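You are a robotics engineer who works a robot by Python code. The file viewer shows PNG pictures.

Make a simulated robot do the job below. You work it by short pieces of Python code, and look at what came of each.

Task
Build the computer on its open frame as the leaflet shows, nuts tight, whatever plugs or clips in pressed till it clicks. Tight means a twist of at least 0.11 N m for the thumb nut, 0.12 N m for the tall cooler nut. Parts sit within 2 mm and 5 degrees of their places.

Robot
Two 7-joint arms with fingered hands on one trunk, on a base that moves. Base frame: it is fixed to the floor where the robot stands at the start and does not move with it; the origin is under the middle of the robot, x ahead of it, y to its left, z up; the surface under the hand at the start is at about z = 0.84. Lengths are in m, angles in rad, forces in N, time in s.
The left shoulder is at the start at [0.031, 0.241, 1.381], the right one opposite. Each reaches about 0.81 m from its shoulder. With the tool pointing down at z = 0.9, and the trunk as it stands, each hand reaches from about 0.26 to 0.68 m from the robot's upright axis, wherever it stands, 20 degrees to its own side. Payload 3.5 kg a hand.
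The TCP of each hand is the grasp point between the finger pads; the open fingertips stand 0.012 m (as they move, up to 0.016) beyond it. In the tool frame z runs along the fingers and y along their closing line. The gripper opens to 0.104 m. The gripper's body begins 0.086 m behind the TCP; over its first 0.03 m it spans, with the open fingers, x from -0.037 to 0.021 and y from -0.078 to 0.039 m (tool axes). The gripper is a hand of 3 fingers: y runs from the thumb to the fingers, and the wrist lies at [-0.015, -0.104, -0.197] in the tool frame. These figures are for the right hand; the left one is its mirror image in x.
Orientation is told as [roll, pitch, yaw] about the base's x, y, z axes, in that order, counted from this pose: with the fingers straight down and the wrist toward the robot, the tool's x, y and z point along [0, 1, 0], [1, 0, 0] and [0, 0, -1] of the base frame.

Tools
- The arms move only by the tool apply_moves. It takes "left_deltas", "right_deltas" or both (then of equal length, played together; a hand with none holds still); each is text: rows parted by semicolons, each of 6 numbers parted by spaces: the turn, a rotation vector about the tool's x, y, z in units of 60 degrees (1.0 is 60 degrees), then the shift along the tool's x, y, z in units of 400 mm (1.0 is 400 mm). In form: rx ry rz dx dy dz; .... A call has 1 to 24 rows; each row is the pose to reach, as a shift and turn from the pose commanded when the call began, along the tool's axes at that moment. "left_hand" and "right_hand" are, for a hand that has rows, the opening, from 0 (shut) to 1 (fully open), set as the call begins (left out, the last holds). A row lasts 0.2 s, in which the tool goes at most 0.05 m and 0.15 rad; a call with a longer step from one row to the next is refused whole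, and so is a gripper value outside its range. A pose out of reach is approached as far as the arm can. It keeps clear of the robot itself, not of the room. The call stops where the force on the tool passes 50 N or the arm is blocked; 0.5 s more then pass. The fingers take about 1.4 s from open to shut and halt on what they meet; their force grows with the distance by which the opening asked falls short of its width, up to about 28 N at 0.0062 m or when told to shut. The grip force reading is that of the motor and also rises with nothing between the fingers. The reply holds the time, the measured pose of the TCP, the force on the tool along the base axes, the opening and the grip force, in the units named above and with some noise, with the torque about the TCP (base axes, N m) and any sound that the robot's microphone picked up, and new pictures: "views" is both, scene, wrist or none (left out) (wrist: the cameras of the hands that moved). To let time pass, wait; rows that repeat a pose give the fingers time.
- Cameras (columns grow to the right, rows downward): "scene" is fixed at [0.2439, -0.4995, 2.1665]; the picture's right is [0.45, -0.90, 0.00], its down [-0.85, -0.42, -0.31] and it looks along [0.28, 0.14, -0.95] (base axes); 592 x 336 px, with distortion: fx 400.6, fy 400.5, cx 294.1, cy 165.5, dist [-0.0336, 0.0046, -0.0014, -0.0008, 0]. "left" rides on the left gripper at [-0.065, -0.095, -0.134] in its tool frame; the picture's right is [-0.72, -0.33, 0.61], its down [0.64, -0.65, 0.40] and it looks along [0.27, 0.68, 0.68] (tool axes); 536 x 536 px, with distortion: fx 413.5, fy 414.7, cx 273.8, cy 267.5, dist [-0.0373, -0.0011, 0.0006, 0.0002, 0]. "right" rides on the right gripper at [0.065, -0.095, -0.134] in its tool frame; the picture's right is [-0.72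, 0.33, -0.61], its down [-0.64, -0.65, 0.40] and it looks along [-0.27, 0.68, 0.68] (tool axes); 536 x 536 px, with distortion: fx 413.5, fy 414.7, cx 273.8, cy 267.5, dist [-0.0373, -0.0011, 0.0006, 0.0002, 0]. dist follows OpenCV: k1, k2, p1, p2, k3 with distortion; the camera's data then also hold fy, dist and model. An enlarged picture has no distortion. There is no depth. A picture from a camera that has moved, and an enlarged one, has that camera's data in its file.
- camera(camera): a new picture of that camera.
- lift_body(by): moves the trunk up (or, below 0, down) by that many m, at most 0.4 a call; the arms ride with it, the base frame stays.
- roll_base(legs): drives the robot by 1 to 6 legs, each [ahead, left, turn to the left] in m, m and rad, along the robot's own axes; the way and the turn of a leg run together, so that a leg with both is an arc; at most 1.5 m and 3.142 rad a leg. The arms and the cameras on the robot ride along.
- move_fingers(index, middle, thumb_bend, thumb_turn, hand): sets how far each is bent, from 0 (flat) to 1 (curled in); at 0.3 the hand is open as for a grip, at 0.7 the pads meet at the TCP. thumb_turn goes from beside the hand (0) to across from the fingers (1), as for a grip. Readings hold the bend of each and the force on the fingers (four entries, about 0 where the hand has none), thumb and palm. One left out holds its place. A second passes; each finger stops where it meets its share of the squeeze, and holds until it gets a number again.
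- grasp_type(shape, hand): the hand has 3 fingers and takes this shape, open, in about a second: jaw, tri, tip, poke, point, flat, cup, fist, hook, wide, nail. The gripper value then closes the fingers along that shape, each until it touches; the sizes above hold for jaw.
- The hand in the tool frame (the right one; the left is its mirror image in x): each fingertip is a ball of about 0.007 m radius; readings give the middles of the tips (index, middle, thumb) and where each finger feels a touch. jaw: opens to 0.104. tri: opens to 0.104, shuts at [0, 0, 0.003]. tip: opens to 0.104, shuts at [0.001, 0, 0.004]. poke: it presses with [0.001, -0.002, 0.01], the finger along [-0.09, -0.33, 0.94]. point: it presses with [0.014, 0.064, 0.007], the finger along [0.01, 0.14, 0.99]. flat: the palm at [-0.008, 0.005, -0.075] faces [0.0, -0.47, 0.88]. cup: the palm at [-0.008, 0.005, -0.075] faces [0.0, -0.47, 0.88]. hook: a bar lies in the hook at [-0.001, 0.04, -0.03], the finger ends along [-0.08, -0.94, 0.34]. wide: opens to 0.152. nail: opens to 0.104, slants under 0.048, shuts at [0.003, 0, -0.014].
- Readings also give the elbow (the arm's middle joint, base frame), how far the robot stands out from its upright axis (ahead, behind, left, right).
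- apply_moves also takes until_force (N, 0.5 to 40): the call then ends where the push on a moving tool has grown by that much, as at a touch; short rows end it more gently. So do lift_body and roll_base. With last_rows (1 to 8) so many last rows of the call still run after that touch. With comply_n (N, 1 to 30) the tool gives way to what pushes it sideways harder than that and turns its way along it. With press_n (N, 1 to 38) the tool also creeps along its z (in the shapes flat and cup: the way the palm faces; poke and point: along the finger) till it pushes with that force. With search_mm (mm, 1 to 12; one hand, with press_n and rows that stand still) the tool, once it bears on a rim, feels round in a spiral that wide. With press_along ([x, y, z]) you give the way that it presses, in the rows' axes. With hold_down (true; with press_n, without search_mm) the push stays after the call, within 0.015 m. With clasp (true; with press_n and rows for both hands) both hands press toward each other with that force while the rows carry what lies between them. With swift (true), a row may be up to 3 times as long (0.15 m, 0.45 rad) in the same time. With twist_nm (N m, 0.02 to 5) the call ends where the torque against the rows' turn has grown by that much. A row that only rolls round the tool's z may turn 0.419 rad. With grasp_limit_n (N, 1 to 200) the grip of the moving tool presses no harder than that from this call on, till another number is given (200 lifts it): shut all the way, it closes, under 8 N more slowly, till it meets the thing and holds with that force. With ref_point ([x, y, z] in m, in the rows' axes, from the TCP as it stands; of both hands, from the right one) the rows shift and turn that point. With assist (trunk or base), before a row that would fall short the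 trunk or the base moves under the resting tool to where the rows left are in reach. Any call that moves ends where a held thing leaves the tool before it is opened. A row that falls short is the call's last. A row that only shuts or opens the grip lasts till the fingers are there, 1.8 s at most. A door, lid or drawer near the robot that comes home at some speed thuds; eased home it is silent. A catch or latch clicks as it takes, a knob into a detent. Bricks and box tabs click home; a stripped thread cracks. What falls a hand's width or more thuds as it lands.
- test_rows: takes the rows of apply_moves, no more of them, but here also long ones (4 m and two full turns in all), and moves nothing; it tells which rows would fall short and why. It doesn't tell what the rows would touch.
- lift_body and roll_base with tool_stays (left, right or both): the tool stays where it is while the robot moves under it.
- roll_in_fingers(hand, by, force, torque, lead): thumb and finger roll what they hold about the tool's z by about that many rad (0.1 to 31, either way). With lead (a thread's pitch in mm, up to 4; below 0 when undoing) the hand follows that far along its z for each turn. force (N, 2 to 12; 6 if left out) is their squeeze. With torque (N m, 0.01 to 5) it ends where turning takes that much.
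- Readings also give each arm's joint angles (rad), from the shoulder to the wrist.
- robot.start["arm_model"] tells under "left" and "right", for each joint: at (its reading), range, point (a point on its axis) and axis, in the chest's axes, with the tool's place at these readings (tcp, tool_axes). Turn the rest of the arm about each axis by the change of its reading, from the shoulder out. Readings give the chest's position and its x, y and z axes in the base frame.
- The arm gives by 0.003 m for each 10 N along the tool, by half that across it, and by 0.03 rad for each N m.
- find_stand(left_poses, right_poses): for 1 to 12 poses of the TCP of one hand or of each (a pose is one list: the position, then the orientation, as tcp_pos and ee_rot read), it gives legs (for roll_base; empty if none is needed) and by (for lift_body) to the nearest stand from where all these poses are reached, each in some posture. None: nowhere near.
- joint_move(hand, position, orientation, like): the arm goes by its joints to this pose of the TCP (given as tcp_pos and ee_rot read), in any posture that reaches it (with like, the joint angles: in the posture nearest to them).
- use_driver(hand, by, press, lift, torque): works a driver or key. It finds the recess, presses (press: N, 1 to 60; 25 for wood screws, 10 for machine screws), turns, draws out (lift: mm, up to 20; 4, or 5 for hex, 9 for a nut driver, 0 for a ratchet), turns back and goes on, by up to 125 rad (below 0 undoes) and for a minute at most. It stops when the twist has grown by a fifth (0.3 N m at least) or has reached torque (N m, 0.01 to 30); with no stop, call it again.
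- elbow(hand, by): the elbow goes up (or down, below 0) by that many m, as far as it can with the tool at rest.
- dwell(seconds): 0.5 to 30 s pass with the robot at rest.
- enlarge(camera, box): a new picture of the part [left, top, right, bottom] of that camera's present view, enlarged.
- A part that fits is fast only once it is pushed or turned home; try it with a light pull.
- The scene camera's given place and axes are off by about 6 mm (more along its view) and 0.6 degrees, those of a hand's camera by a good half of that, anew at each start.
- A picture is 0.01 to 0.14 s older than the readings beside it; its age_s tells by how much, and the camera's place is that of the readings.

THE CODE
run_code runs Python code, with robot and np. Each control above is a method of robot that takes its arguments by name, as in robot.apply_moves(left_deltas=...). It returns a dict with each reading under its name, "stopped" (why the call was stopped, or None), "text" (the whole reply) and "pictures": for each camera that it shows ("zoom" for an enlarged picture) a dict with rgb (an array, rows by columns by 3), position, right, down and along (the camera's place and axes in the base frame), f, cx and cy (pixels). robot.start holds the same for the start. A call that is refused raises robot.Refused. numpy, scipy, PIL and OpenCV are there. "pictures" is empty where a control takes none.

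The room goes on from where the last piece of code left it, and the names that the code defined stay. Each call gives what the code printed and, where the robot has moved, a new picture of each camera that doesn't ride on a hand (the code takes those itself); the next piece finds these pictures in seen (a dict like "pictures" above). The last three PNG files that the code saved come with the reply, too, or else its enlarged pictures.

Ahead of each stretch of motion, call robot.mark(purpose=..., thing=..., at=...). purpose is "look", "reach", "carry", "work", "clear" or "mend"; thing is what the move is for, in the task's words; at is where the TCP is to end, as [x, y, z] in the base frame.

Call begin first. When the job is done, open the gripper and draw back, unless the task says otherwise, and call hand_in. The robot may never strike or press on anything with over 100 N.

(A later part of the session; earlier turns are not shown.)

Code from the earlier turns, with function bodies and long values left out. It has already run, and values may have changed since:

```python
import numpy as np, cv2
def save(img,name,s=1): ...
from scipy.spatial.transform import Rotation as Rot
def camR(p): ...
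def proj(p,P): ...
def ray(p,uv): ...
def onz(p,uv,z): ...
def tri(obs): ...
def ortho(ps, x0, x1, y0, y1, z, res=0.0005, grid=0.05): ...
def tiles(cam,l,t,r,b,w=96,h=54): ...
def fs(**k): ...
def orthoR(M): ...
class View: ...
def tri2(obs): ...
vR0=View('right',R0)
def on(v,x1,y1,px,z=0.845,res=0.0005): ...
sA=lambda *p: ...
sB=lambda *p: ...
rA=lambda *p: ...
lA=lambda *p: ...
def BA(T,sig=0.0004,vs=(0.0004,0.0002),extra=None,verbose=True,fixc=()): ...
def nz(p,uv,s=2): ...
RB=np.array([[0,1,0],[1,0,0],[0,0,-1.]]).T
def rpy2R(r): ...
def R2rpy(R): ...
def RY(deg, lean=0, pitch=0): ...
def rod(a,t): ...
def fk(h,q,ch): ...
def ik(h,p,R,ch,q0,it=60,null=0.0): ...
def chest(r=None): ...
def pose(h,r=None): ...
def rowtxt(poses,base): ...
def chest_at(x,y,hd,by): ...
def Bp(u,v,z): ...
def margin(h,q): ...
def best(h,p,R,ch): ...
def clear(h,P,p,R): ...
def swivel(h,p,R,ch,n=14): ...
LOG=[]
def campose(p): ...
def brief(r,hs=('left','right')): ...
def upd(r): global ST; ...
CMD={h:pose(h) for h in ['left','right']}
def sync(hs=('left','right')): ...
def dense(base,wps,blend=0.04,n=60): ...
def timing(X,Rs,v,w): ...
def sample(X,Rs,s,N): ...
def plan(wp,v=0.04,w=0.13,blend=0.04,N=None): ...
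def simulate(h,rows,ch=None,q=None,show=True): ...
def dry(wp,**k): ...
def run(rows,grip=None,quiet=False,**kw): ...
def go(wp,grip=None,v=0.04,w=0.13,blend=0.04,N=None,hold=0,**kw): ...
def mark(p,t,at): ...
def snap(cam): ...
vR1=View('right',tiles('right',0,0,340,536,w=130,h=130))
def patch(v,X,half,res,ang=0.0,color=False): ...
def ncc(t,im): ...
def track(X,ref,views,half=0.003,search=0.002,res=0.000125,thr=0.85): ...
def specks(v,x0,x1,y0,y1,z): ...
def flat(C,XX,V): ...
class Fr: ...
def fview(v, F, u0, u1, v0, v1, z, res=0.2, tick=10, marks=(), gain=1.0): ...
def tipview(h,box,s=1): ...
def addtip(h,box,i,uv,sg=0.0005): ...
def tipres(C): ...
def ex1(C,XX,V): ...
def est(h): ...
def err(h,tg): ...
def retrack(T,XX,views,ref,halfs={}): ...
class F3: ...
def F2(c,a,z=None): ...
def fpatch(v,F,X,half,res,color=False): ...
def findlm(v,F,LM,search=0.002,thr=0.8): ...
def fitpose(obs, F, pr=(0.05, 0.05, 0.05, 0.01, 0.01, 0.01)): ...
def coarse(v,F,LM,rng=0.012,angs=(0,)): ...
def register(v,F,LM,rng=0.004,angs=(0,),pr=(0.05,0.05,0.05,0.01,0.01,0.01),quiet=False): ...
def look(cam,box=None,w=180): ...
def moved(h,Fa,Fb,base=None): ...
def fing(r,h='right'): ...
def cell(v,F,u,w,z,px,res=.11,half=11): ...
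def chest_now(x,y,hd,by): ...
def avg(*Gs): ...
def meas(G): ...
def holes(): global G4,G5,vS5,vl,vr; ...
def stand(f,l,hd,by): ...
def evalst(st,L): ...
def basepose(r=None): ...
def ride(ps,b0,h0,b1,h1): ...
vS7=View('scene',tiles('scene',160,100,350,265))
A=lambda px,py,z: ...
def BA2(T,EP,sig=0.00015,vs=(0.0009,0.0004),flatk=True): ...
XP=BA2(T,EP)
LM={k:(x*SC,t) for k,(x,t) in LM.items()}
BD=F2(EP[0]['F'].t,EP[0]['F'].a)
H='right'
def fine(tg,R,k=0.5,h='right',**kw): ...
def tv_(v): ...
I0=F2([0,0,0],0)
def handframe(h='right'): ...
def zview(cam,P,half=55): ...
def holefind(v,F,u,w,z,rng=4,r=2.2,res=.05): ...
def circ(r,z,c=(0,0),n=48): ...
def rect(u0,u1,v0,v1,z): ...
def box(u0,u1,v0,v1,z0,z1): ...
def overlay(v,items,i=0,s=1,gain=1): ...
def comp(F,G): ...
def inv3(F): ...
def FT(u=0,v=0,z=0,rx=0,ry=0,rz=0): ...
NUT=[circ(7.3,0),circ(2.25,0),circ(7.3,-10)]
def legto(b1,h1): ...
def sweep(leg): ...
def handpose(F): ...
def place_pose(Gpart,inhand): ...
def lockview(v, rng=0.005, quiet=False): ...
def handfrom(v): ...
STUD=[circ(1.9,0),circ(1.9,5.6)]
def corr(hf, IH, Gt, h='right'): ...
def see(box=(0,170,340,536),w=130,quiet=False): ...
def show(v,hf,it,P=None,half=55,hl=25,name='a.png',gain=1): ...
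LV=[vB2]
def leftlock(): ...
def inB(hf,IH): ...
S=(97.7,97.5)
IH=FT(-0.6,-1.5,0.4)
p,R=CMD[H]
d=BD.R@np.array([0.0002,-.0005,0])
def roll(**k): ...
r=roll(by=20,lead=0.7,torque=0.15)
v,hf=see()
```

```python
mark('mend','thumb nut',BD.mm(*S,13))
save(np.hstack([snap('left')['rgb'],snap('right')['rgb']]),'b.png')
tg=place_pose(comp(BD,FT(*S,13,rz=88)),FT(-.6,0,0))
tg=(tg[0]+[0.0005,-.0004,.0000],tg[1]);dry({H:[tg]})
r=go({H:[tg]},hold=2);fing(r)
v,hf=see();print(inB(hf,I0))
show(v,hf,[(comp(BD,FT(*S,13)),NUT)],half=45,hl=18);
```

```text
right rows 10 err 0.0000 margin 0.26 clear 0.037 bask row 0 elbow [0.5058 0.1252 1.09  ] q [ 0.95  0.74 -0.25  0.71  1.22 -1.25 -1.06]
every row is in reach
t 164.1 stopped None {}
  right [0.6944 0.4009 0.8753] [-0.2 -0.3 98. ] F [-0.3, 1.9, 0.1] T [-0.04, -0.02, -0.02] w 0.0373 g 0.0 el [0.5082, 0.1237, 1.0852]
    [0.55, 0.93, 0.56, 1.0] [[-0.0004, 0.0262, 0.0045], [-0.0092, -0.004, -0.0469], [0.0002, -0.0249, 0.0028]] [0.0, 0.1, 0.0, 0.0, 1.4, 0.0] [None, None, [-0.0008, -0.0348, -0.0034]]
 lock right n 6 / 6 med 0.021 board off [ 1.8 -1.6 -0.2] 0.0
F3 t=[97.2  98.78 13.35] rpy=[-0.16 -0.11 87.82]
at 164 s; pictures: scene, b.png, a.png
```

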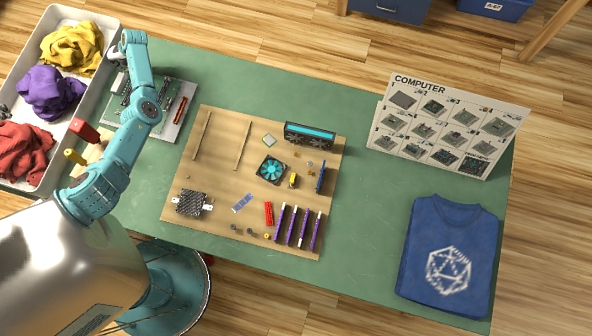

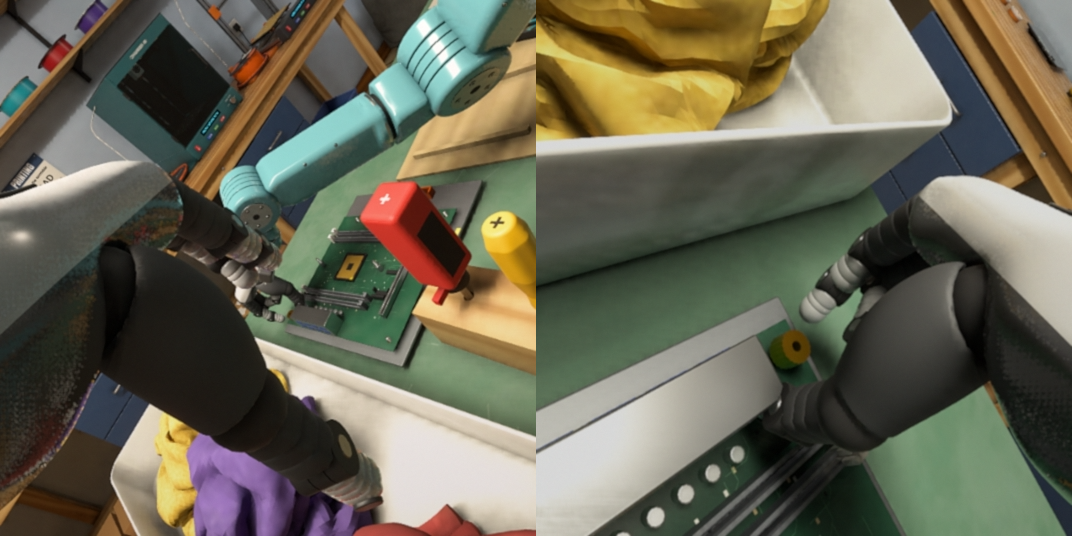

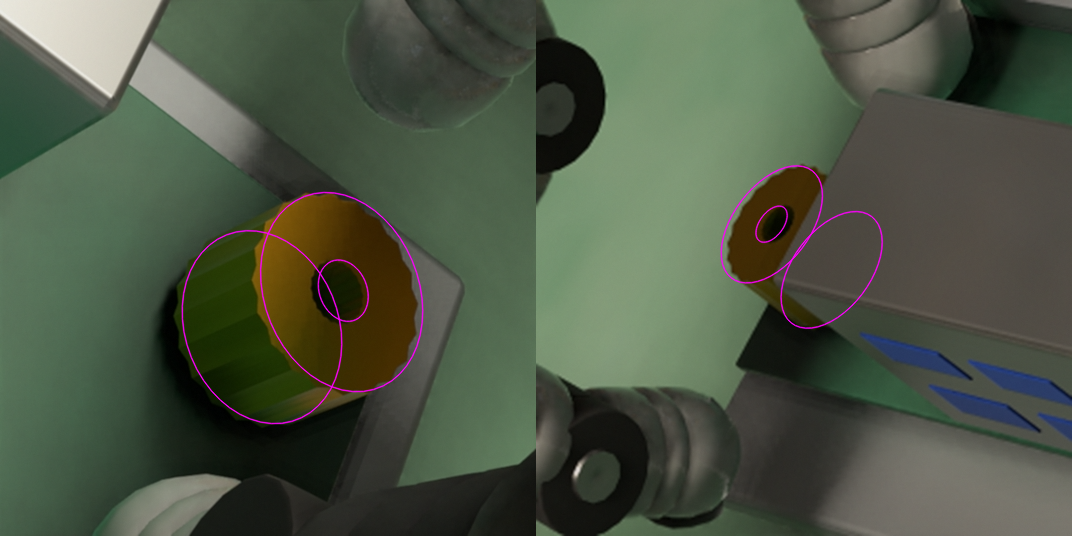

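```python
mark('work','thumb nut',BD.mm(*S,13))
p,R=CMD[H];p=p+BD.R@[0.0002,-.0008,-.0004]
def shut(g=None,n=3,h='right',p=None):
    tg=CMD[h] if p is None else p
    k={} if g is None else {'grasp_limit_n':g}
    r=run({h:[tg]},grip={h:0},quiet=True,**k)
    for i in range(n):
        if r[h+'_finger_force']>0.8*min(g or 28,26): break
        r=run({h:[CMD[h]]*2},quiet=True)
    brief(r,[h]);fing(r,h);return r
r=shut(24,p=(p,R));T0_=r['right_ft_torque']
v0=zview(H,BD.mm(*S,8),45)
def turnrows(ang,step=0.06):
    p,R=CMD[H];n=int(np.ceil(abs(ang)/step));return [(p,R@Rot.from_rotvec([0,0,ang*(i+1)/n]).as_matrix()) for i in range(n)]
r=run({H:turnrows(0.72)},twist_nm=0.15);fing(r)
v1=zview(H,BD.mm(*S,8),45)
save(np.hstack([fview(v,BD,S[0]-14,S[0]+14,S[1]-14,S[1]+14,12.5,res=.055,tick=5,gain=1.5) for v in (v0,v1)]),'a.png')
```

```text
t 166.0 stopped None {}
  right [0.697  0.4003 0.8754] [-0.2 -0.4 98.1] F [0.2, 0.3, -0.4] T [0.03, 0.05, -0.02] w 0.0096 g 24.2 el [0.5064, 0.1292, 1.0855]
    [0.67, 0.95, 0.66, 1.0] [[0.0013, 0.0112, 0.004], [-0.0083, -0.0041, -0.0511], [0.0008, -0.0119, 0.0025]] [24.6, 0.0, 0.0, 0.0, 22.5, 0.0] [[0.0005, 0.0082, 0.0037], None, [0.001, -0.0076, 0.002]]
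t 169.4 stopped None {}
  right [0.6986 0.4    0.8766] [-0.2 -0.3 56.6] F [4.9, -1.9, 1.3] T [0.0, -0.02, 0.0] w 0.0052 g 0.0 el [0.4967, 0.0713, 1.0473]
    [0.71, 1.0, 0.69, 1.0] [[0.003, 0.0044, 0.0014], [-0.0077, -0.003, -0.0578], [-0.0028, -0.0029, 0.0002]] [0.0, 0.0, 0.1, 0.0, 0.0, 0.0] None
at 169 s; pictures: scene, a.png
```

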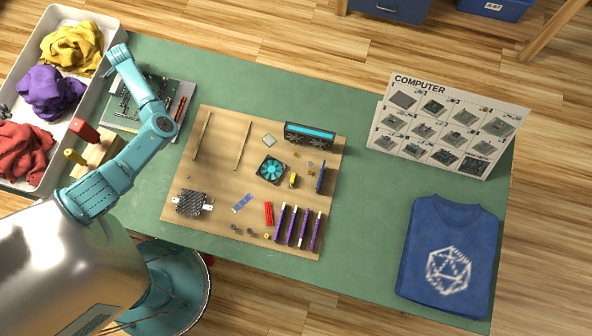

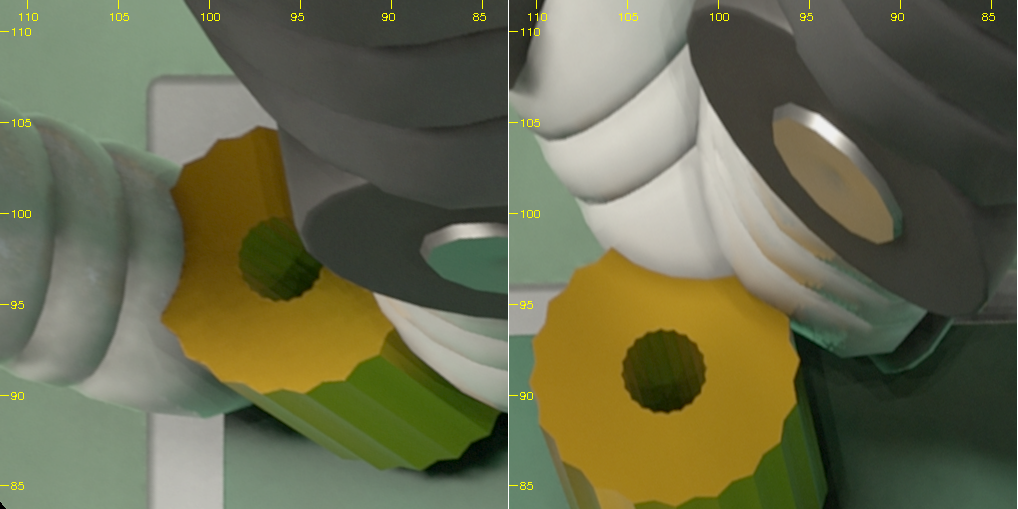

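```python
def boardnow(rng=0.012,angs=np.arange(-4,4.1,1)):
    v=View('left',tiles('left',280,170,490,370,w=80,h=80));v.pos0,v.R0,v.d=LV[0].pos0,LV[0].R0,LV[0].d
    G,o=register(v,BD,LM,rng,angs,pr=(.0005,.0005,.05,.02,.02,.0002));print('in old',comp(inv3(BD),G));return F2(G.t,G.a,BD.t[2]),v
Bn,v=boardnow()
vs=View('scene',tiles('scene',85,55,205,150,w=80,h=45));Gs,o3=register(vs,Bn,LM,pr=(.0005,.0005,.05,.01,.01,.0003))
save(fview(vs,Bn,-135,130,-185,135,0,res=.3,tick=20),'a.png');save(zview(H,handframe().t,90).ps[0],'b.png');print(r['text'][-900:])
```

```text
left F3 t=[611.07 288.89 863.52] rpy=[-0.02 -0.01 11.73] n 16 / 16 med 0.023
in old F3 t=[-3.78  2.56  0.19] rpy=[-0.02 -0.01  1.57]
scene F3 t=[611.48 289.18 863.18] rpy=[-0.    0.   11.76] n 4 / 4 med 0.059
1, 1.419, -1.48, -0.328]
left_elbow: [-0.0591, 0.499, 1.1399]
right_tcp_pos: [0.6986, 0.4, 0.8766]
right_ee_rot: [-0.004, -0.006, 0.987]
right_wrist_force: [4.9, -1.9, 1.3]
right_ft_torque: [0.0, -0.02, 0.0]
right_gripper_width: 0.0052
right_finger_force: 0.0
right_shape: tip
right_bend: [0.71, 1.0, 0.69, 1.0]
right_finger forces: [0.0, 0.0, 0.1, 0.0, 0.0, 0.0]
right_fingertips: [[0.003, 0.0044, 0.0014], [-0.0077, -0.003, -0.0578], [-0.0028, -0.0029, 0.0002]]
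right_joint angles: [0.644, 0.778, -0.176, 1.243, 0.733, -1.091, 0.051]
right_elbow: [0.4967, 0.0713, 1.0473]
right joints allow a turn about the tool's z of: [1.745, -0.873]
trunk travel left (down, up): [-0.316, 0.438]
robot x, y, heading: [0.0027, 0.0834, 1.143]
stands out: [0.618, 0.24, 0.306, 0.544]
chest position: [0.022, 0.1196, 1.2227]
chest axes: [[0.41, 0.9049, -0.1146], [-0.9108, 0.4127, 0.0005], [0.0478, 0.1042, 0.9934]]
at 169 s; pictures: a.png, b.png
```

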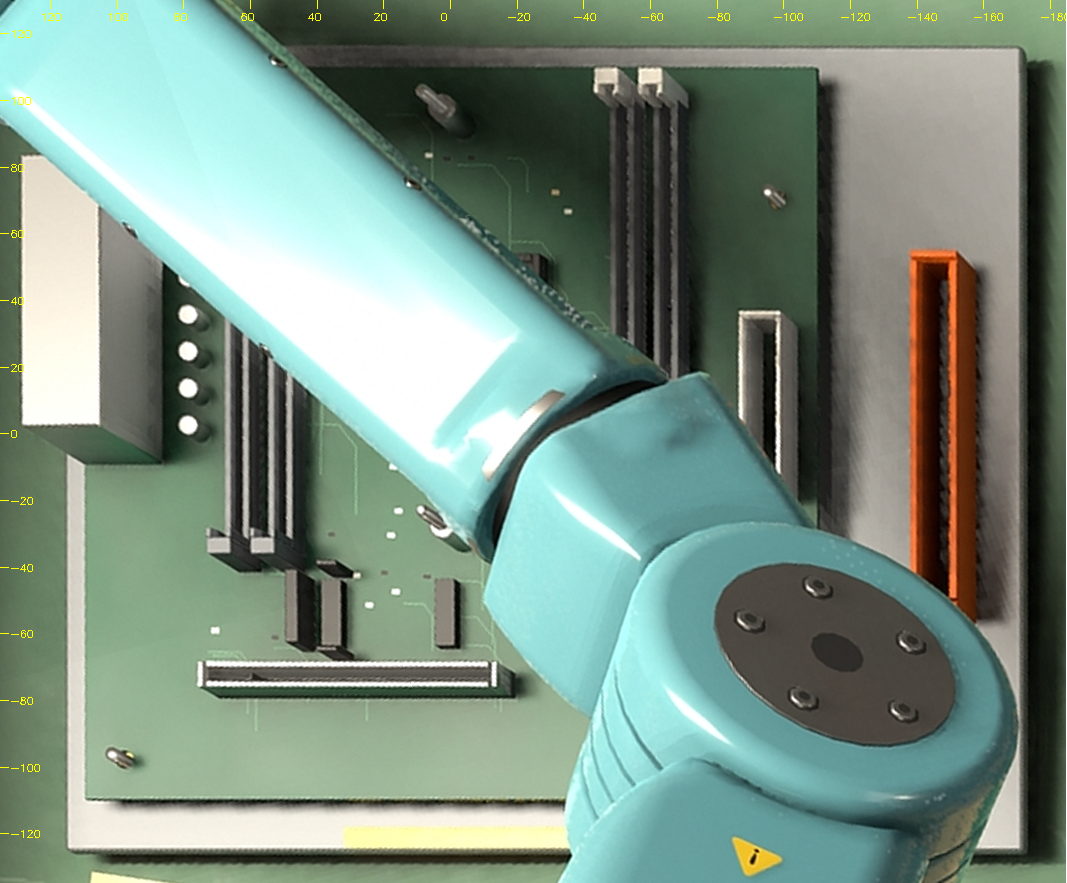

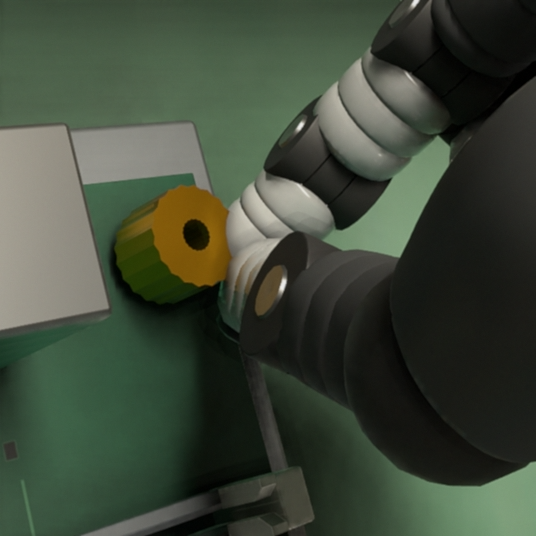

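```python
BD=Bn;leftlock()
mark('mend','thumb nut',BD.mm(*S,13))
p,R=CMD[H]
r=run({H:[(p+R@[-.001,0,0],R)]},grip={H:.26},grasp_limit_n=14)
tg=place_pose(comp(BD,FT(*S,12.5,rz=88)),FT(-.5,0.6,0))
r=go({H:[tg]},w=.1,hold=2);fing(r)
v,hf=see();print(inB(hf,I0))
a=zview(H,hf.t,45);zt=(BD.mm(0,0,12.5)[2]-hf.t[2])*1e3;print(holefind(tv_(a),I0,0,0,zt),zt)
show(v,hf,[(comp(BD,FT(*S,12.5)),NUT)],half=45,hl=18);
```

```text
lock left n 16 / 16 med 0.031 board off [ 1.6  0.7 -1.4] -0.01
t 170.1 stopped None {}
  right [0.6968 0.3988 0.8758] [ 0.1 -0.2 56.8] F [-0.3, -0.8, -0.3] T [0.03, 0.0, -0.01] w 0.0262 g 0.1 el [0.4897, 0.0729, 1.0422]
t 172.4 stopped None {}
  right [0.6872 0.4055 0.8764] [-0.3 -0.1 99.9] F [-0.1, -0.1, -0.1] T [-0.01, 0.02, -0.04] w 0.0263 g 0.0 el [0.507, 0.1262, 1.0858]
    [0.59, 0.93, 0.6, 1.0] [[0.0003, 0.0197, 0.0038], [-0.0091, -0.0046, -0.0468], [0.0001, -0.0215, 0.003]] [0.1, 0.1, 0.0, 0.0, 0.0, 0.0] None
 lock right n 6 / 6 med 0.020 board off [ 1.2 -0.9 -1. ] 0.02
F3 t=[97.19 99.26 13.94] rpy=[ 0.01 -0.1  88.11]
(np.float64(-1.8500000000000014), np.float64(-0.5), 0.9144105315208435) -1.4376177688836256
at 172 s; pictures: scene, a.png
```

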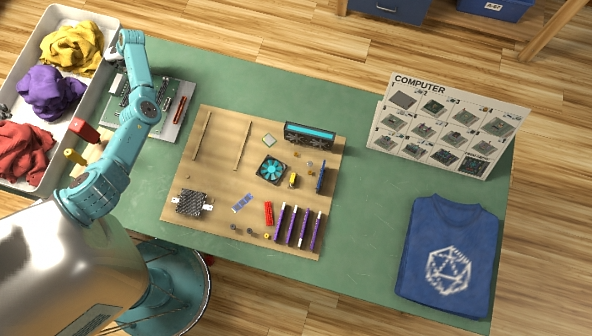

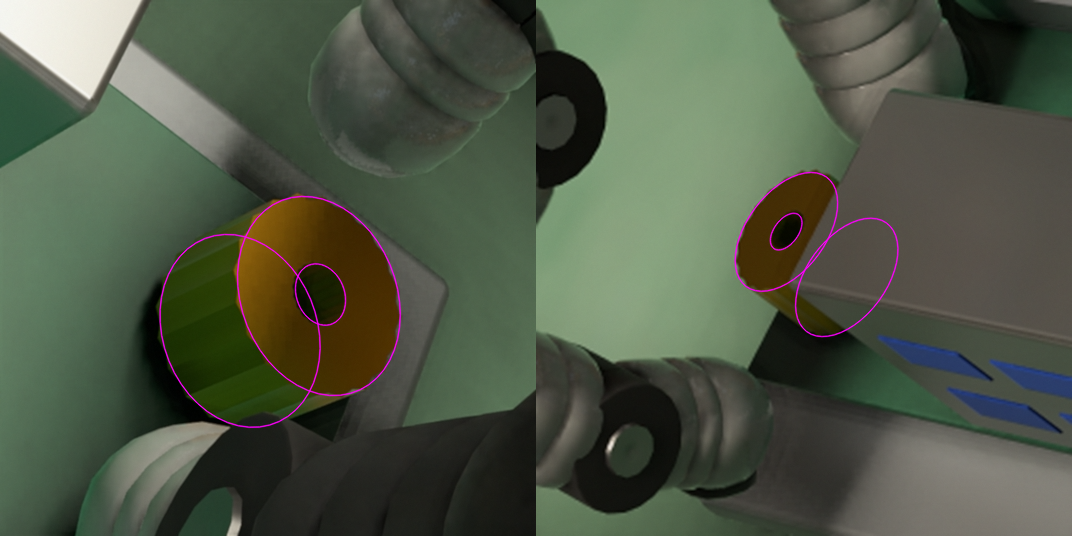

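```python
mark('work','thumb nut',BD.mm(*S,13))
p,R=CMD[H]
r=run({H:[(p+R@[0,-.0012,.0012],R)]*2})
v0=zview(H,BD.mm(*S,8),45)
r=roll(by=3,lead=0.7,torque=0.15)
v1=zview(H,BD.mm(*S,8),45)
Bn,_=boardnow(.005,(-1,0,1))
save(np.hstack([fview(v,BD,S[0]-14,S[0]+14,S[1]-14,S[1]+14,12.5,res=.055,tick=5,gain=1.5) for v in (v0,v1)]),'a.png')
```

```text
t 172.9 stopped None {}
  right [0.6883 0.4051 0.8748] [-0.1  0.  99.8] F [-0.7, -1.1, 1.9] T [-0.03, 0.02, -0.01] w 0.0263 g 0.0 el [0.5052, 0.1268, 1.0893]
t 190.3 stopped None {}
  right [0.6943 0.3959 0.875 ] [-0.5 -0.2 -1.2] F [4.3, -8.8, 5.4] T [-0.03, 0.22, 0.15] w 0.014 g 0.0 el [0.4484, 0.1501, 1.0225]
    [0.63, 0.93, 0.64, 1.0] [[0.0001, 0.0152, 0.0043], [-0.0091, -0.0046, -0.0468], [-0.0019, -0.0163, 0.0023]] [0.0, 0.0, 0.0, 0.0, 17.5, 0.0] [None, None, [0.002, -0.0152, 0.0067]]
['fingers rolled: 3.002', 'strokes: 4']
left F3 t=[611.18 289.91 863.03] rpy=[-0.03  0.03 11.74] n 16 / 16 med 0.045
in old F3 t=[ 0.32  0.97 -0.3 ] rpy=[-0.03  0.03  0.01]
at 190 s; pictures: scene, a.png
```

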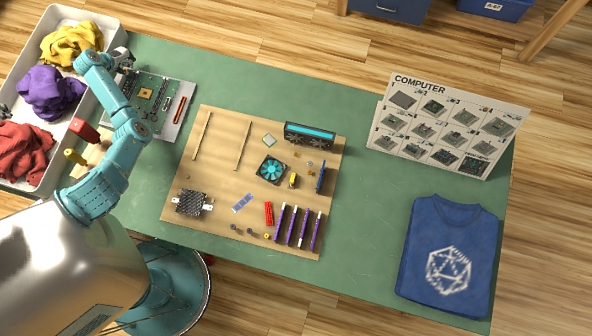

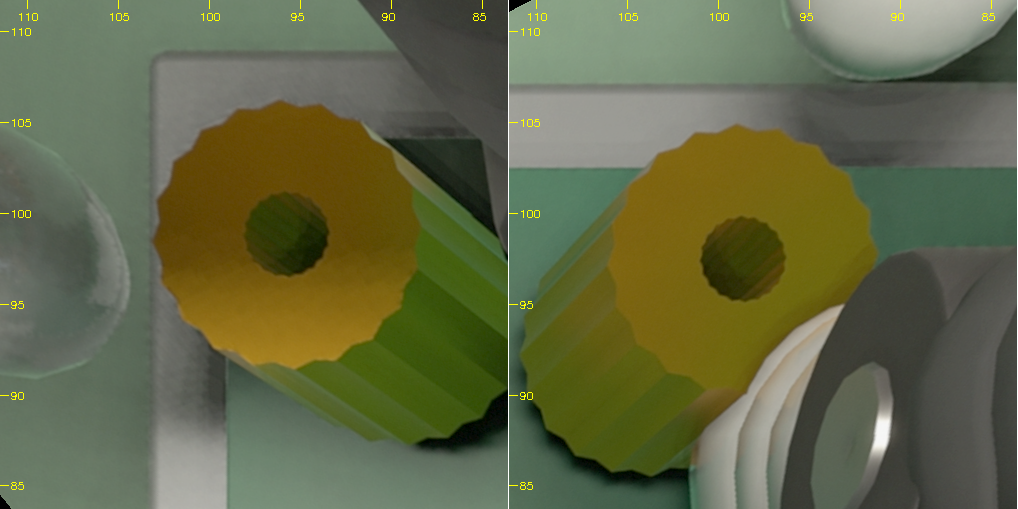

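```python
mark('mend','thumb nut',BD.mm(104,90,35))
p,R=CMD[H]
r=go({H:[(p+BD.R@[.002,-.005,.003],R),(p+BD.R@[.005,-.006,.012],RY(8)),(BD.mm(100,95,36),RY(45))]},v=.007,blend=.003,hold=1);fing(r)
BD,_=boardnow(.005,(-1,0,1));leftlock()
a=zview(H,BD.mm(*S,8),45);b=zview('left',BD.mm(*S,8),18);b.pos0,b.R0,b.d=LV[0].pos0,LV[0].R0,LV[0].d
it=[(comp(BD,FT(*S,12.5)),NUT)]
save(np.hstack([overlay(a,it,gain=1.6),overlay(b,it,gain=1.6)]),'a.png')
for z in (11,12,13): print(z,holefind(b,BD,*S,z,rng=3))
c=zview('scene',BD.mm(*S,8),14);save(c.ps[0],'b.png')
```

```text
t 192.5 stopped None {}
  right [0.69   0.4023 0.898 ] [-0.3 -0.2 45.2] F [-0.3, 0.2, 0.0] T [0.01, -0.03, -0.02] w 0.0145 g 0.0 el [0.4814, 0.0859, 1.0279]
    [0.63, 0.93, 0.64, 1.0] [[0.0001, 0.0152, 0.0043], [-0.0091, -0.0046, -0.0468], [-0.0001, -0.0165, 0.0028]] [0.1, 0.0, 0.1, 0.1, 0.0, 0.0] None
left F3 t=[611.4  288.94 863.13] rpy=[-0.01  0.02 11.72] n 16 / 16 med 0.030
in old F3 t=[ 0.34 -0.02 -0.21] rpy=[-0.01  0.02 -0.01]
 lock left n 16 / 16 med 0.027 board off [ 1.1  0.7 -1.4] 0.01
11 (np.float64(99.65), np.float64(96.7), 0.9854151606559753)
12 (np.float64(98.25), np.float64(97.1), 0.9860609173774719)
13 (np.float64(96.9), np.float64(97.5), 0.9865055680274963)
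at 193 s; pictures: scene, a.png, b.png
```

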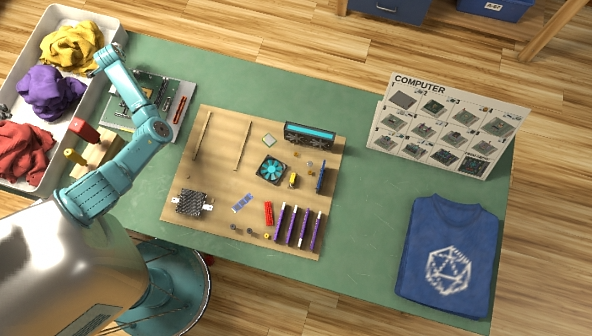

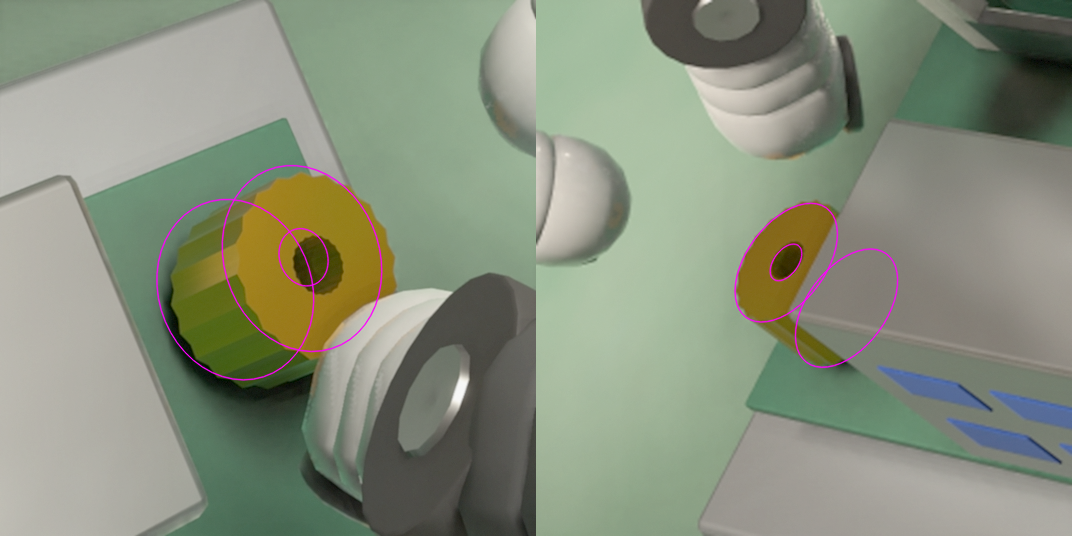

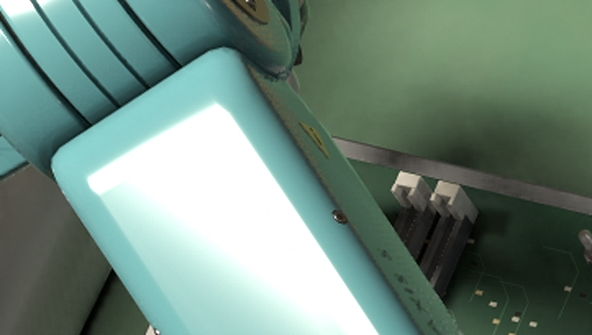

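```python
S0_=S
def reach(wps,grip=None,hold=2,check=True,h='right',**k):
    wp={h:wps};rows=plan(wp,k.get('v',.04),k.get('w',.13),k.get('blend',.04));q=simulate(h,rows[h])
    t=robot.test_rows(**{h+'_deltas':rowtxt(rows[h][:24],CMD[h])})['text'].split('\n')[0]
    if 'every row is in reach' not in t: print(t);raise RuntimeError('reach')
    r=go(wp,grip=None if grip is None else {h:grip},hold=hold,**k);err(h,CMD[h]);return r
def nutinhand(ztop,u=0,w=0,rng=5):
    hf=handframe();a=zview(H,hf(u/1e3,w/1e3,ztop-hf.t[2]),45);zt=(ztop-hf.t[2])*1e3
    u,w,s=holefind(tv_(a),I0,u,w,zt,rng=rng);print('  nut in hand %.2f %.2f z %.2f score %.2f'%(u,w,zt,s));return hf,np.array([u,w,zt]),a
n=XP['nut2'].copy();n[2]=.859;Rn=RY(-65)
mark('reach','thumb nut',n)
r=reach([(BD.mm(90,60,80),RY(35)),(n+[-.02,.06,.11],RY(-55)),(n+[0,0,.05],Rn),(n+[0,0,.02],Rn)],grip=.27)
hf,x,a=nutinhand(.859);save(np.hstack([snap(H)['rgb'],a.ps[0]['rgb']]),'a.png');print(r['right_joint angles'])
```

```text
right rows 21 err 0.0000 margin 0.15 clear 0.061 bask row 0 elbow [ 0.3535 -0.1515  1.008 ] q [-0.43  0.52  1.53  1.47  0.08 -1.51  0.9 ]
t 197.3 stopped None {}
  right [ 0.6777 -0.3003  0.8784] [ -0.2  -0.1 -65.2] F [0.2, 0.0, -0.7] T [0.04, 0.02, 0.0] w 0.0254 g 0.0 el [0.3558, -0.1461, 1.0046]
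  err right [ 1.8 -0.1 -0.3 -1.3  1.6 -2.7]
  nut in hand -0.80 -2.05 z -19.69 score 0.64
[-0.408, 0.52, 1.539, 1.464, 0.059, -1.51, 0.88]
at 197 s; pictures: scene, a.png
```

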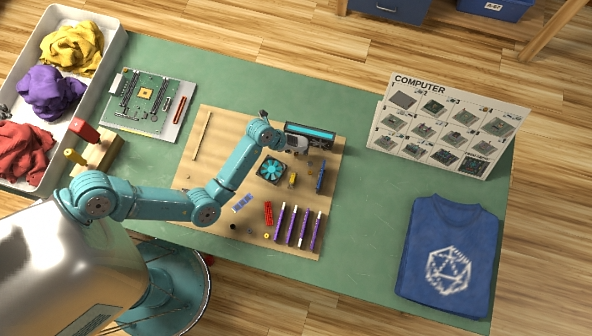

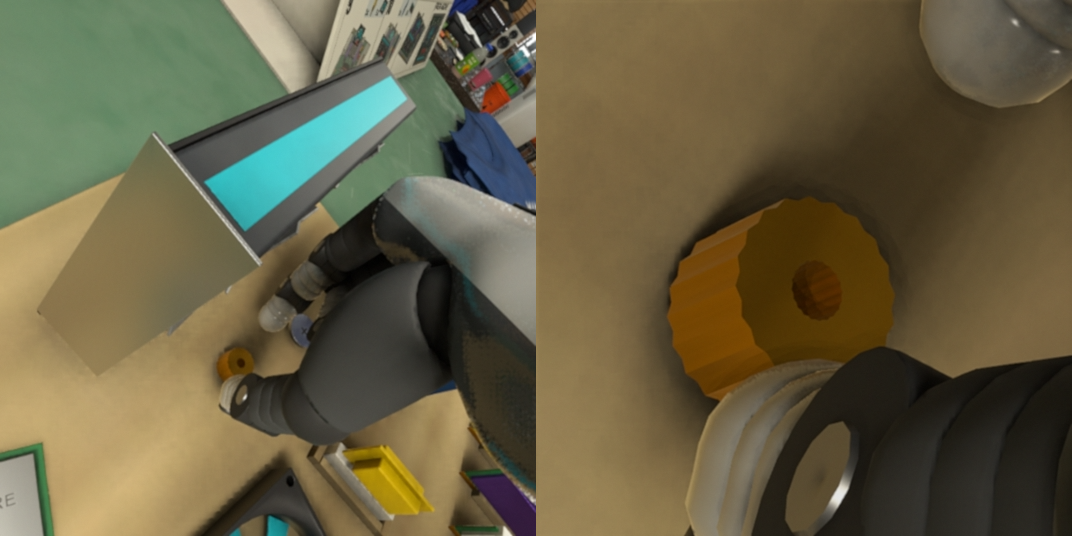

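```python
vG1=look(H,(0,40,420,536),150)
def descend(x,want=(-.6,-.3,-.7),k=.5,v=.007,hold=1):
    e=est(H)[0]-CMD[H][0];p,R=CMD[H];d=R@RB.T@((x-np.array(want))/1e3)+k*e*[1,1,1]
    r=go({H:[(p+[d[0],d[1],d[2]*.5],R),(p+d,R)]},v=v,hold=hold,blend=.003);return r
def pinch(g=9):
    r=run({H:[CMD[H]]},grip={H:0},grasp_limit_n=g,quiet=True)
    for i in range(3):
        if r['right_finger_force']>0.7*g: break
        r=run({H:[CMD[H]]*2},quiet=True)
    brief(r,[H]);fing(r);return r
r=descend(x);hf,x,a=nutinhand(.859)
if abs(x[1]+.3)<1.3:
    r=pinch();zt=(.859-est(H)[0][2])*1e3
    S=(70,-98.5);IH=FT(-.7,-.4,zt);p,R=CMD[H]
    tg=place_pose(comp(BD,FT(*S,32,rz=0)),IH)
    mark('carry','thumb nut',BD.mm(*S,16))
    r=reach([(p+[0,0,.045],R),(np.array([.66,-.15,.95]),RY(-45)),(tg[0]+[0,0,.03],tg[1]),tg],hold=2);fing(r)
    v,hf=see();print(inB(hf,IH),zt)
    show(v,hf,[(comp(hf,IH),NUT),(comp(BD,FT(*S,0)),STUD)],half=50,hl=22);
```

```text
t 198.3 stopped None {}
  right [ 0.677  -0.2993  0.8588] [ -0.2  -0.1 -65.2] F [0.5, -0.3, 0.7] T [-0.03, -0.02, 0.04] w 0.0255 g 0.1 el [0.3511, -0.1428, 1.0019]
  nut in hand -0.60 -1.30 z -0.36 score 0.92
t 201.1 stopped None {}
  right [ 0.6772 -0.2993  0.859 ] [ -0.2  -0.1 -65.2] F [-0.4, 1.1, -0.1] T [-0.02, 0.04, 0.01] w 0.0 g 8.6 el [0.3547, -0.1415, 1.0013]
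    [0.7, 0.98, 0.7, 1.0] [[0.0023, 0.0037, 0.0049], [-0.0084, -0.003, -0.0548], [-0.0001, -0.0062, 0.0029]] [0.0, 0.0, 0.1, 0.0, 0.0, 0.0] None
right rows 16 err 0.0000 margin 0.16 clear 0.090 tab row 7 elbow [ 0.4393 -0.0354  0.9965] q [ 0.06  0.7   0.45  1.84  0.29 -1.51  0.69]
t 204.8 stopped None {}
  right [0.6997 0.2059 0.8967] [-0.1 -0.3 11.6] F [-0.2, -0.4, -0.1] T [-0.02, 0.04, -0.02] w 0.0 g 9.1 el [0.4386, -0.0345, 0.9981]
  err right [-1.3 -2.   1.6  0.3 -4.2 -1.7]
    [0.7, 1.0, 0.7, 1.0] [[0.0023, 0.0037, 0.0049], [-0.0098, -0.002, -0.0587], [-0.0001, -0.0062, 0.0029]] [0.0, 0.0, 0.1, 0.0, 0.0, 0.1] None
 lock right n 7 / 7 med 0.037 board off [-0.4 -1.6  0.3] 0.09
F3 t=[ 68.   -99.05  34.01] rpy=[ 0.06 -0.21 -0.14] -0.5541300505058633
at 205 s; pictures: scene, a.png
```

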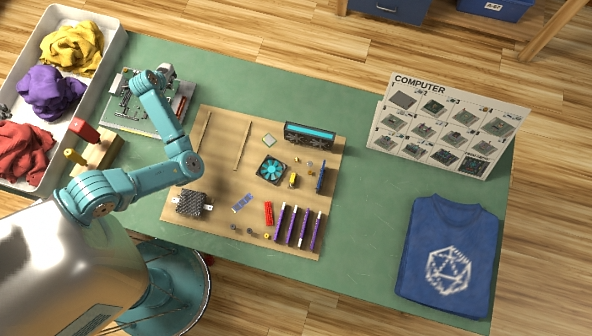

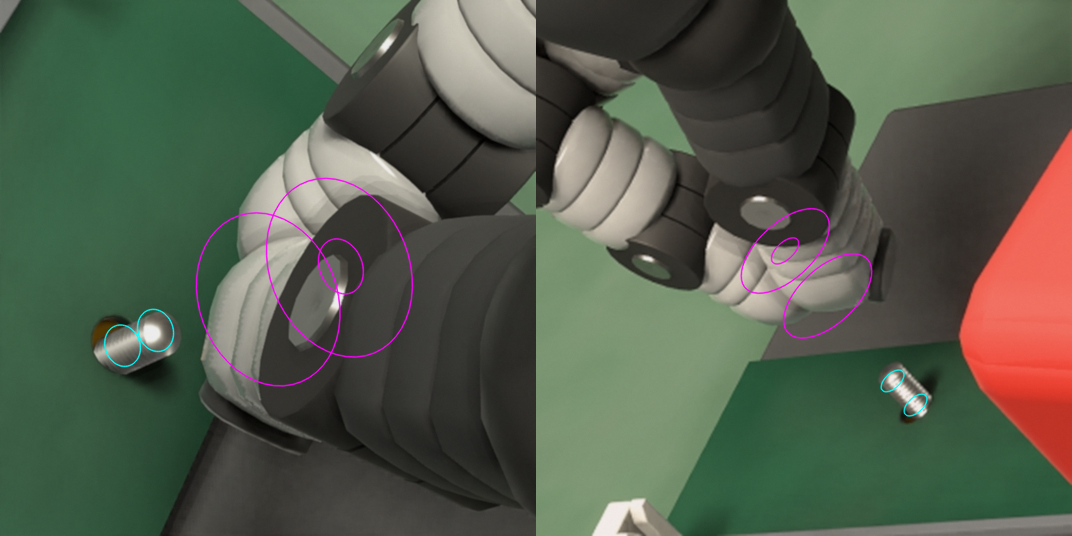

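```python
vS8=View('scene',tiles('scene',230,110,350,255))
save(np.hstack([ortho(v.fixed(),0.53,0.78,-0.45,-0.16,0.859) for v in (vS7,vS8)]),'a.png')
save(a.ps[0],'b.png')
print([(r['time'],r['right_gripper_width'],r['right_finger forces'],r.get('right_touch'),r['right_wrist_force']) for r in LOG[-6:]])
```

```text
[(192.5, 0.0145, [0.1, 0.0, 0.1, 0.1, 0.0, 0.0], None, [-0.3, 0.2, 0.0]), (197.3, 0.0254, [0.0, 0.1, 0.1, 0.0, 0.0, 0.0], None, [0.2, 0.0, -0.7]), (198.3, 0.0255, [0.1, 0.0, 0.1, 0.0, 0.0, 0.1], None, [0.5, -0.3, 0.7]), (200.2, 0.0, [0.0, 0.0, 0.1, 0.0, 0.1, 0.0], None, [-0.2, -0.3, -1.1]), (201.1, 0.0, [0.0, 0.0, 0.1, 0.0, 0.0, 0.0], None, [-0.4, 1.1, -0.1]), (204.8, 0.0, [0.0, 0.0, 0.1, 0.0, 0.0, 0.1], None, [-0.2, -0.4, -0.1])]
at 205 s; pictures: a.png, b.png
```

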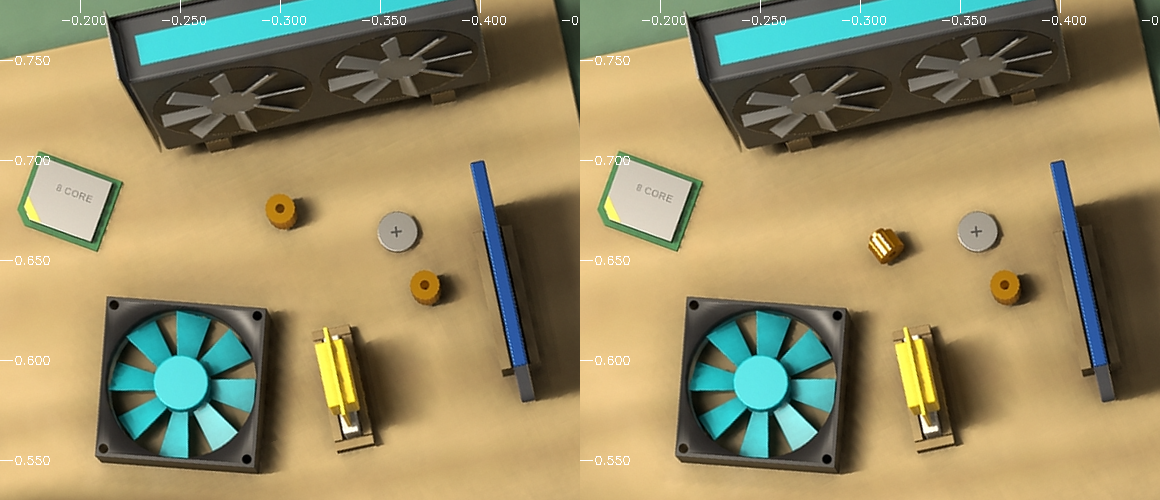

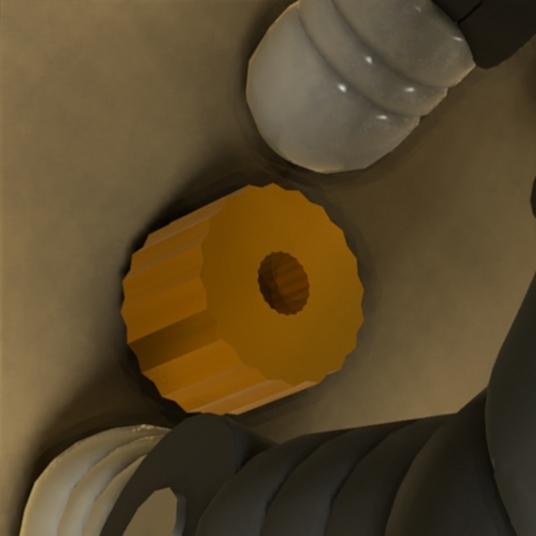

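```python
Pn=np.array([.657,-.312,.853])
c=zview('scene',Pn,9);FN=F2([Pn[0],Pn[1],0],0,0)
save(np.hstack([fview(c,FN,-20,20,-20,20,853.3,res=.07,tick=5,gain=1.2),cv2.resize(snap('left')['rgb'],(571,571))]),'a.png')
print(proj(View('left',snap('left')).fixed()[0],Pn))
```

```text
[526.6534   4.2587]
at 205 s; pictures: a.png
```

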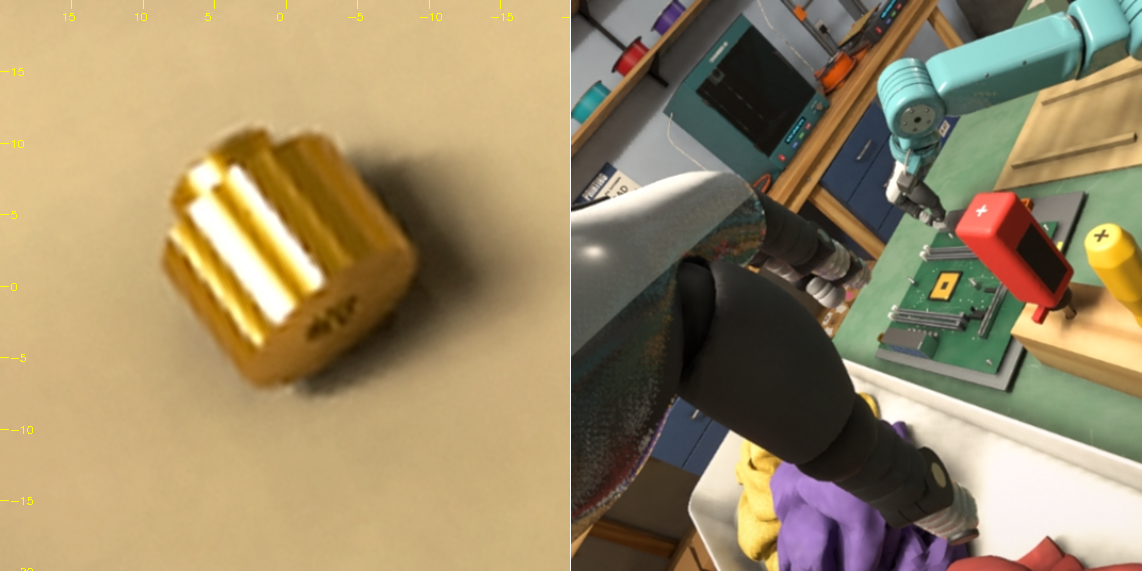

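```python
Fp=F2([.588,-.327],12,0)
save(np.hstack([fview(v,Fp,-40,40,-20,20,z,res=.16,tick=10) for z in (885,) for v in (vS7,vR0,vR1,vG1)]),'a.png')
Pn=np.array([.6587,-.3124,.8533]);Rl=RY(-54.7,40);pc=np.array([.001,-.0007,.004])
gp=Pn-Rl@pc
w1=[(CMD[H][0]+[0,-.02,.05],RY(5)),(gp+[-.03,.05,.10],RY(-48,30)),(gp+[0,0,.05],Rl),(gp+[0,0,.018],Rl)]
q=simulate(H,plan({H:w1})[H])
sv=CMD[H];CMD[H]=w1[-1]
for yaw in (60,80,100):
    Rp=RY(yaw,-50);pp=BD.mm(70,-98.5,25)
    w2=[(gp+[0,0,.08],Rl),(np.array([.66,0,.99]),RY(0,-10)),(pp+[0,0,.04],Rp),(pp,Rp)]
    simulate(H,plan({H:w2})[H],q=q)
CMD[H]=sv
```

```text
right rows 17 err 0.0000 margin 0.30 clear 0.065 tab row 16 elbow [ 0.2781 -0.1254  0.9667] q [-0.34  0.23  1.93  1.48  0.78 -1.02  0.44]
right rows 24 err 0.0001 margin 0.20 clear 0.061 tab row 23 elbow [ 0.4988 -0.0821  1.099 ] q [-0.17  1.18 -0.12  1.97 -0.02 -1.24  0.52]
right rows 26 err 0.0000 margin 0.20 clear 0.061 tab row 25 elbow [ 0.4624 -0.1323  1.0894] q [-0.54  1.04  0.31  1.99  0.04 -0.79  0.15]
right rows 28 err 0.0000 margin 0.19 clear 0.061 tab row 27 elbow [ 0.4567 -0.1561  1.1158] q [-0.78  1.06  0.53  1.9   0.46 -0.34 -0.35]
at 205 s; pictures: a.png
```

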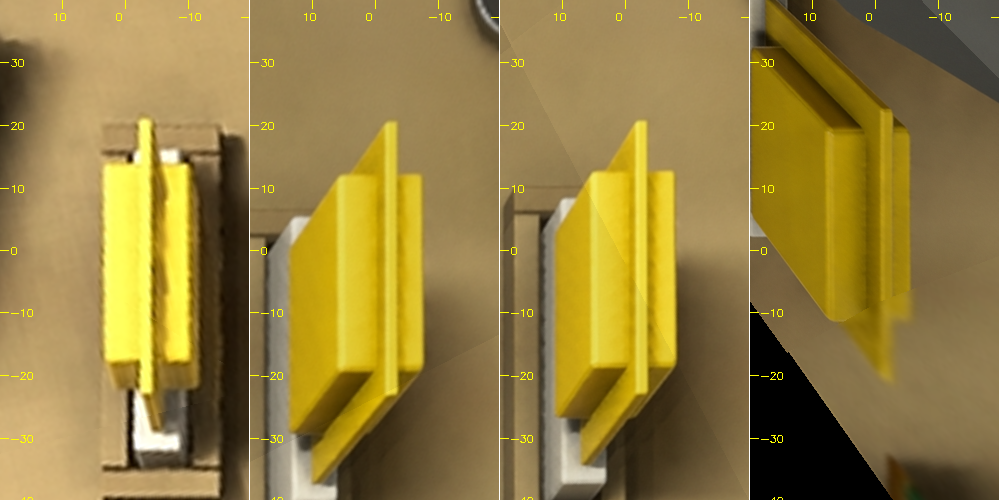

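```python
mark('mend','thumb nut',gp)
r=reach(w1,grip=.27)
hf=handframe()
def lying(P,az): return F3(P+.005*np.array([-np.cos(np.radians(az)),-np.sin(np.radians(az)),0]),Rot.from_euler('z',az,degrees=True).as_matrix()@Rot.from_euler('y',-90,degrees=True).as_matrix())
NUT=[circ(7.3,0),circ(2.25,0),circ(7.3,-10),circ(4.2,-13)]
Gn=lying(Pn,35.3);a=zview(H,Pn,45)
save(np.hstack([snap(H)['rgb'],overlay(a,[(Gn,NUT)])]),'a.png')
save(fview(a,F2([Pn[0],Pn[1],0],35.3),-16,16,-16,16,860.6,res=.06,tick=2,marks=[(0,0,5,.1)]),'b.png')
```

```text
right rows 17 err 0.0000 margin 0.30 clear 0.065 tab row 16 elbow [ 0.2781 -0.1254  0.9667] q [-0.34  0.23  1.93  1.48  0.78 -1.02  0.44]
t 208.7 stopped None {}
  right [ 0.6563 -0.3168  0.8723] [ 40.1   0.  -54.4] F [0.0, 0.2, -0.2] T [-0.02, -0.01, 0.02] w 0.0281 g 0.0 el [0.2792, -0.125, 0.9673]
  err right [ 0.4 -1.5 -0.9  2.2 -1.9  5.3]
at 209 s; pictures: scene, a.png, b.png
```

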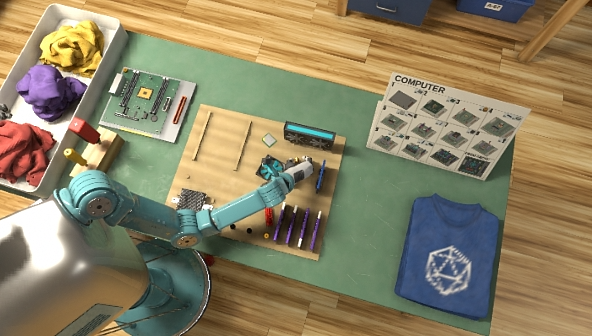

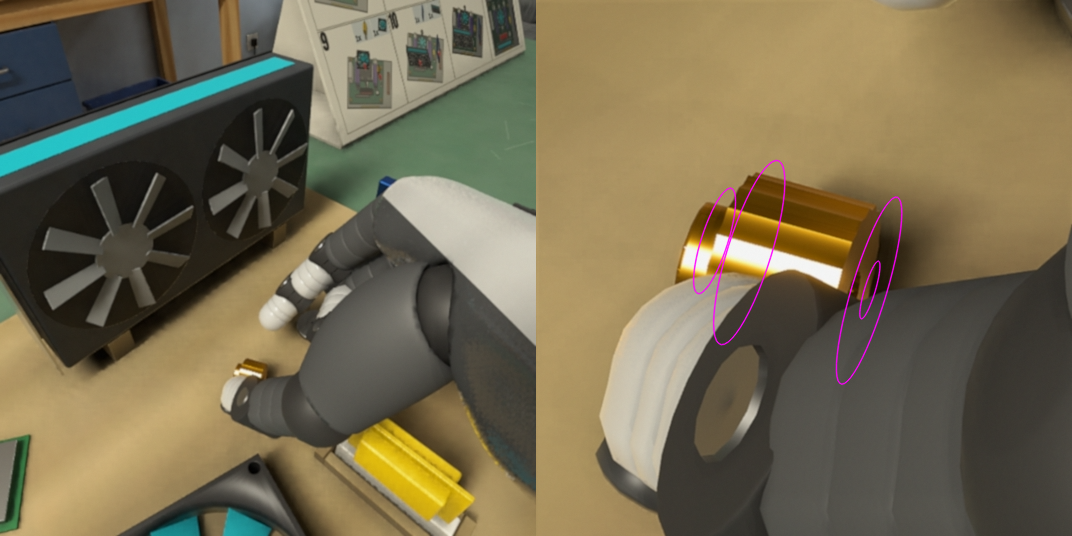

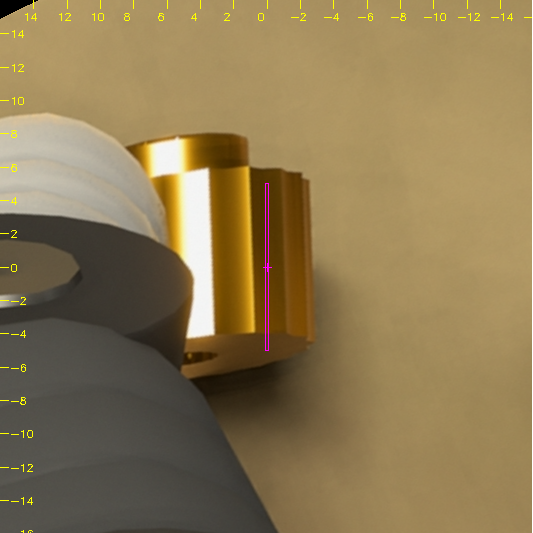

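```python
FN=F2([Pn[0],Pn[1],0],35.3);Pn2=FN.mm(1.0,1.0,853.8)
gp=Pn2-Rl@pc+[0,0,.0008]
e=est(H)[0]-CMD[H][0]
r=go({H:[(gp-.5*e+[0,0,.008],Rl),(gp-.5*e,Rl)]},v=.005,hold=1,blend=.003,until_force=2.5);fing(r);err(H,(gp,Rl))
a=zview(H,Pn,45);save(overlay(a,[(lying(Pn2,35.3),NUT)]),'a.png')
```

```text
t 210.5 stopped stopped in row 6 (right hand): the force on the tool changed by as much as was asked; the commanded pose now lies on the row's line, as far along as the tool got {}
  right [ 0.6569 -0.3147  0.8588] [ 40.    0.1 -54.4] F [-0.2, -0.2, 1.1] T [0.02, 0.02, -0.02] w 0.028 g 0.1 el [0.2816, -0.1178, 0.9653]
    [0.58, 0.93, 0.59, 1.0] [[0.0002, 0.0211, 0.0037], [-0.0086, -0.0037, -0.047], [-0.0006, -0.0224, 0.0032]] [0.0, 0.1, 0.1, 0.1, 0.6, 0.0] [None, None, [-0.0064, -0.0236, 0.0108]]
  err right [ 0.6 -0.2  2.1  3.1  0.4  4.9]
at 211 s; pictures: scene, a.png
```

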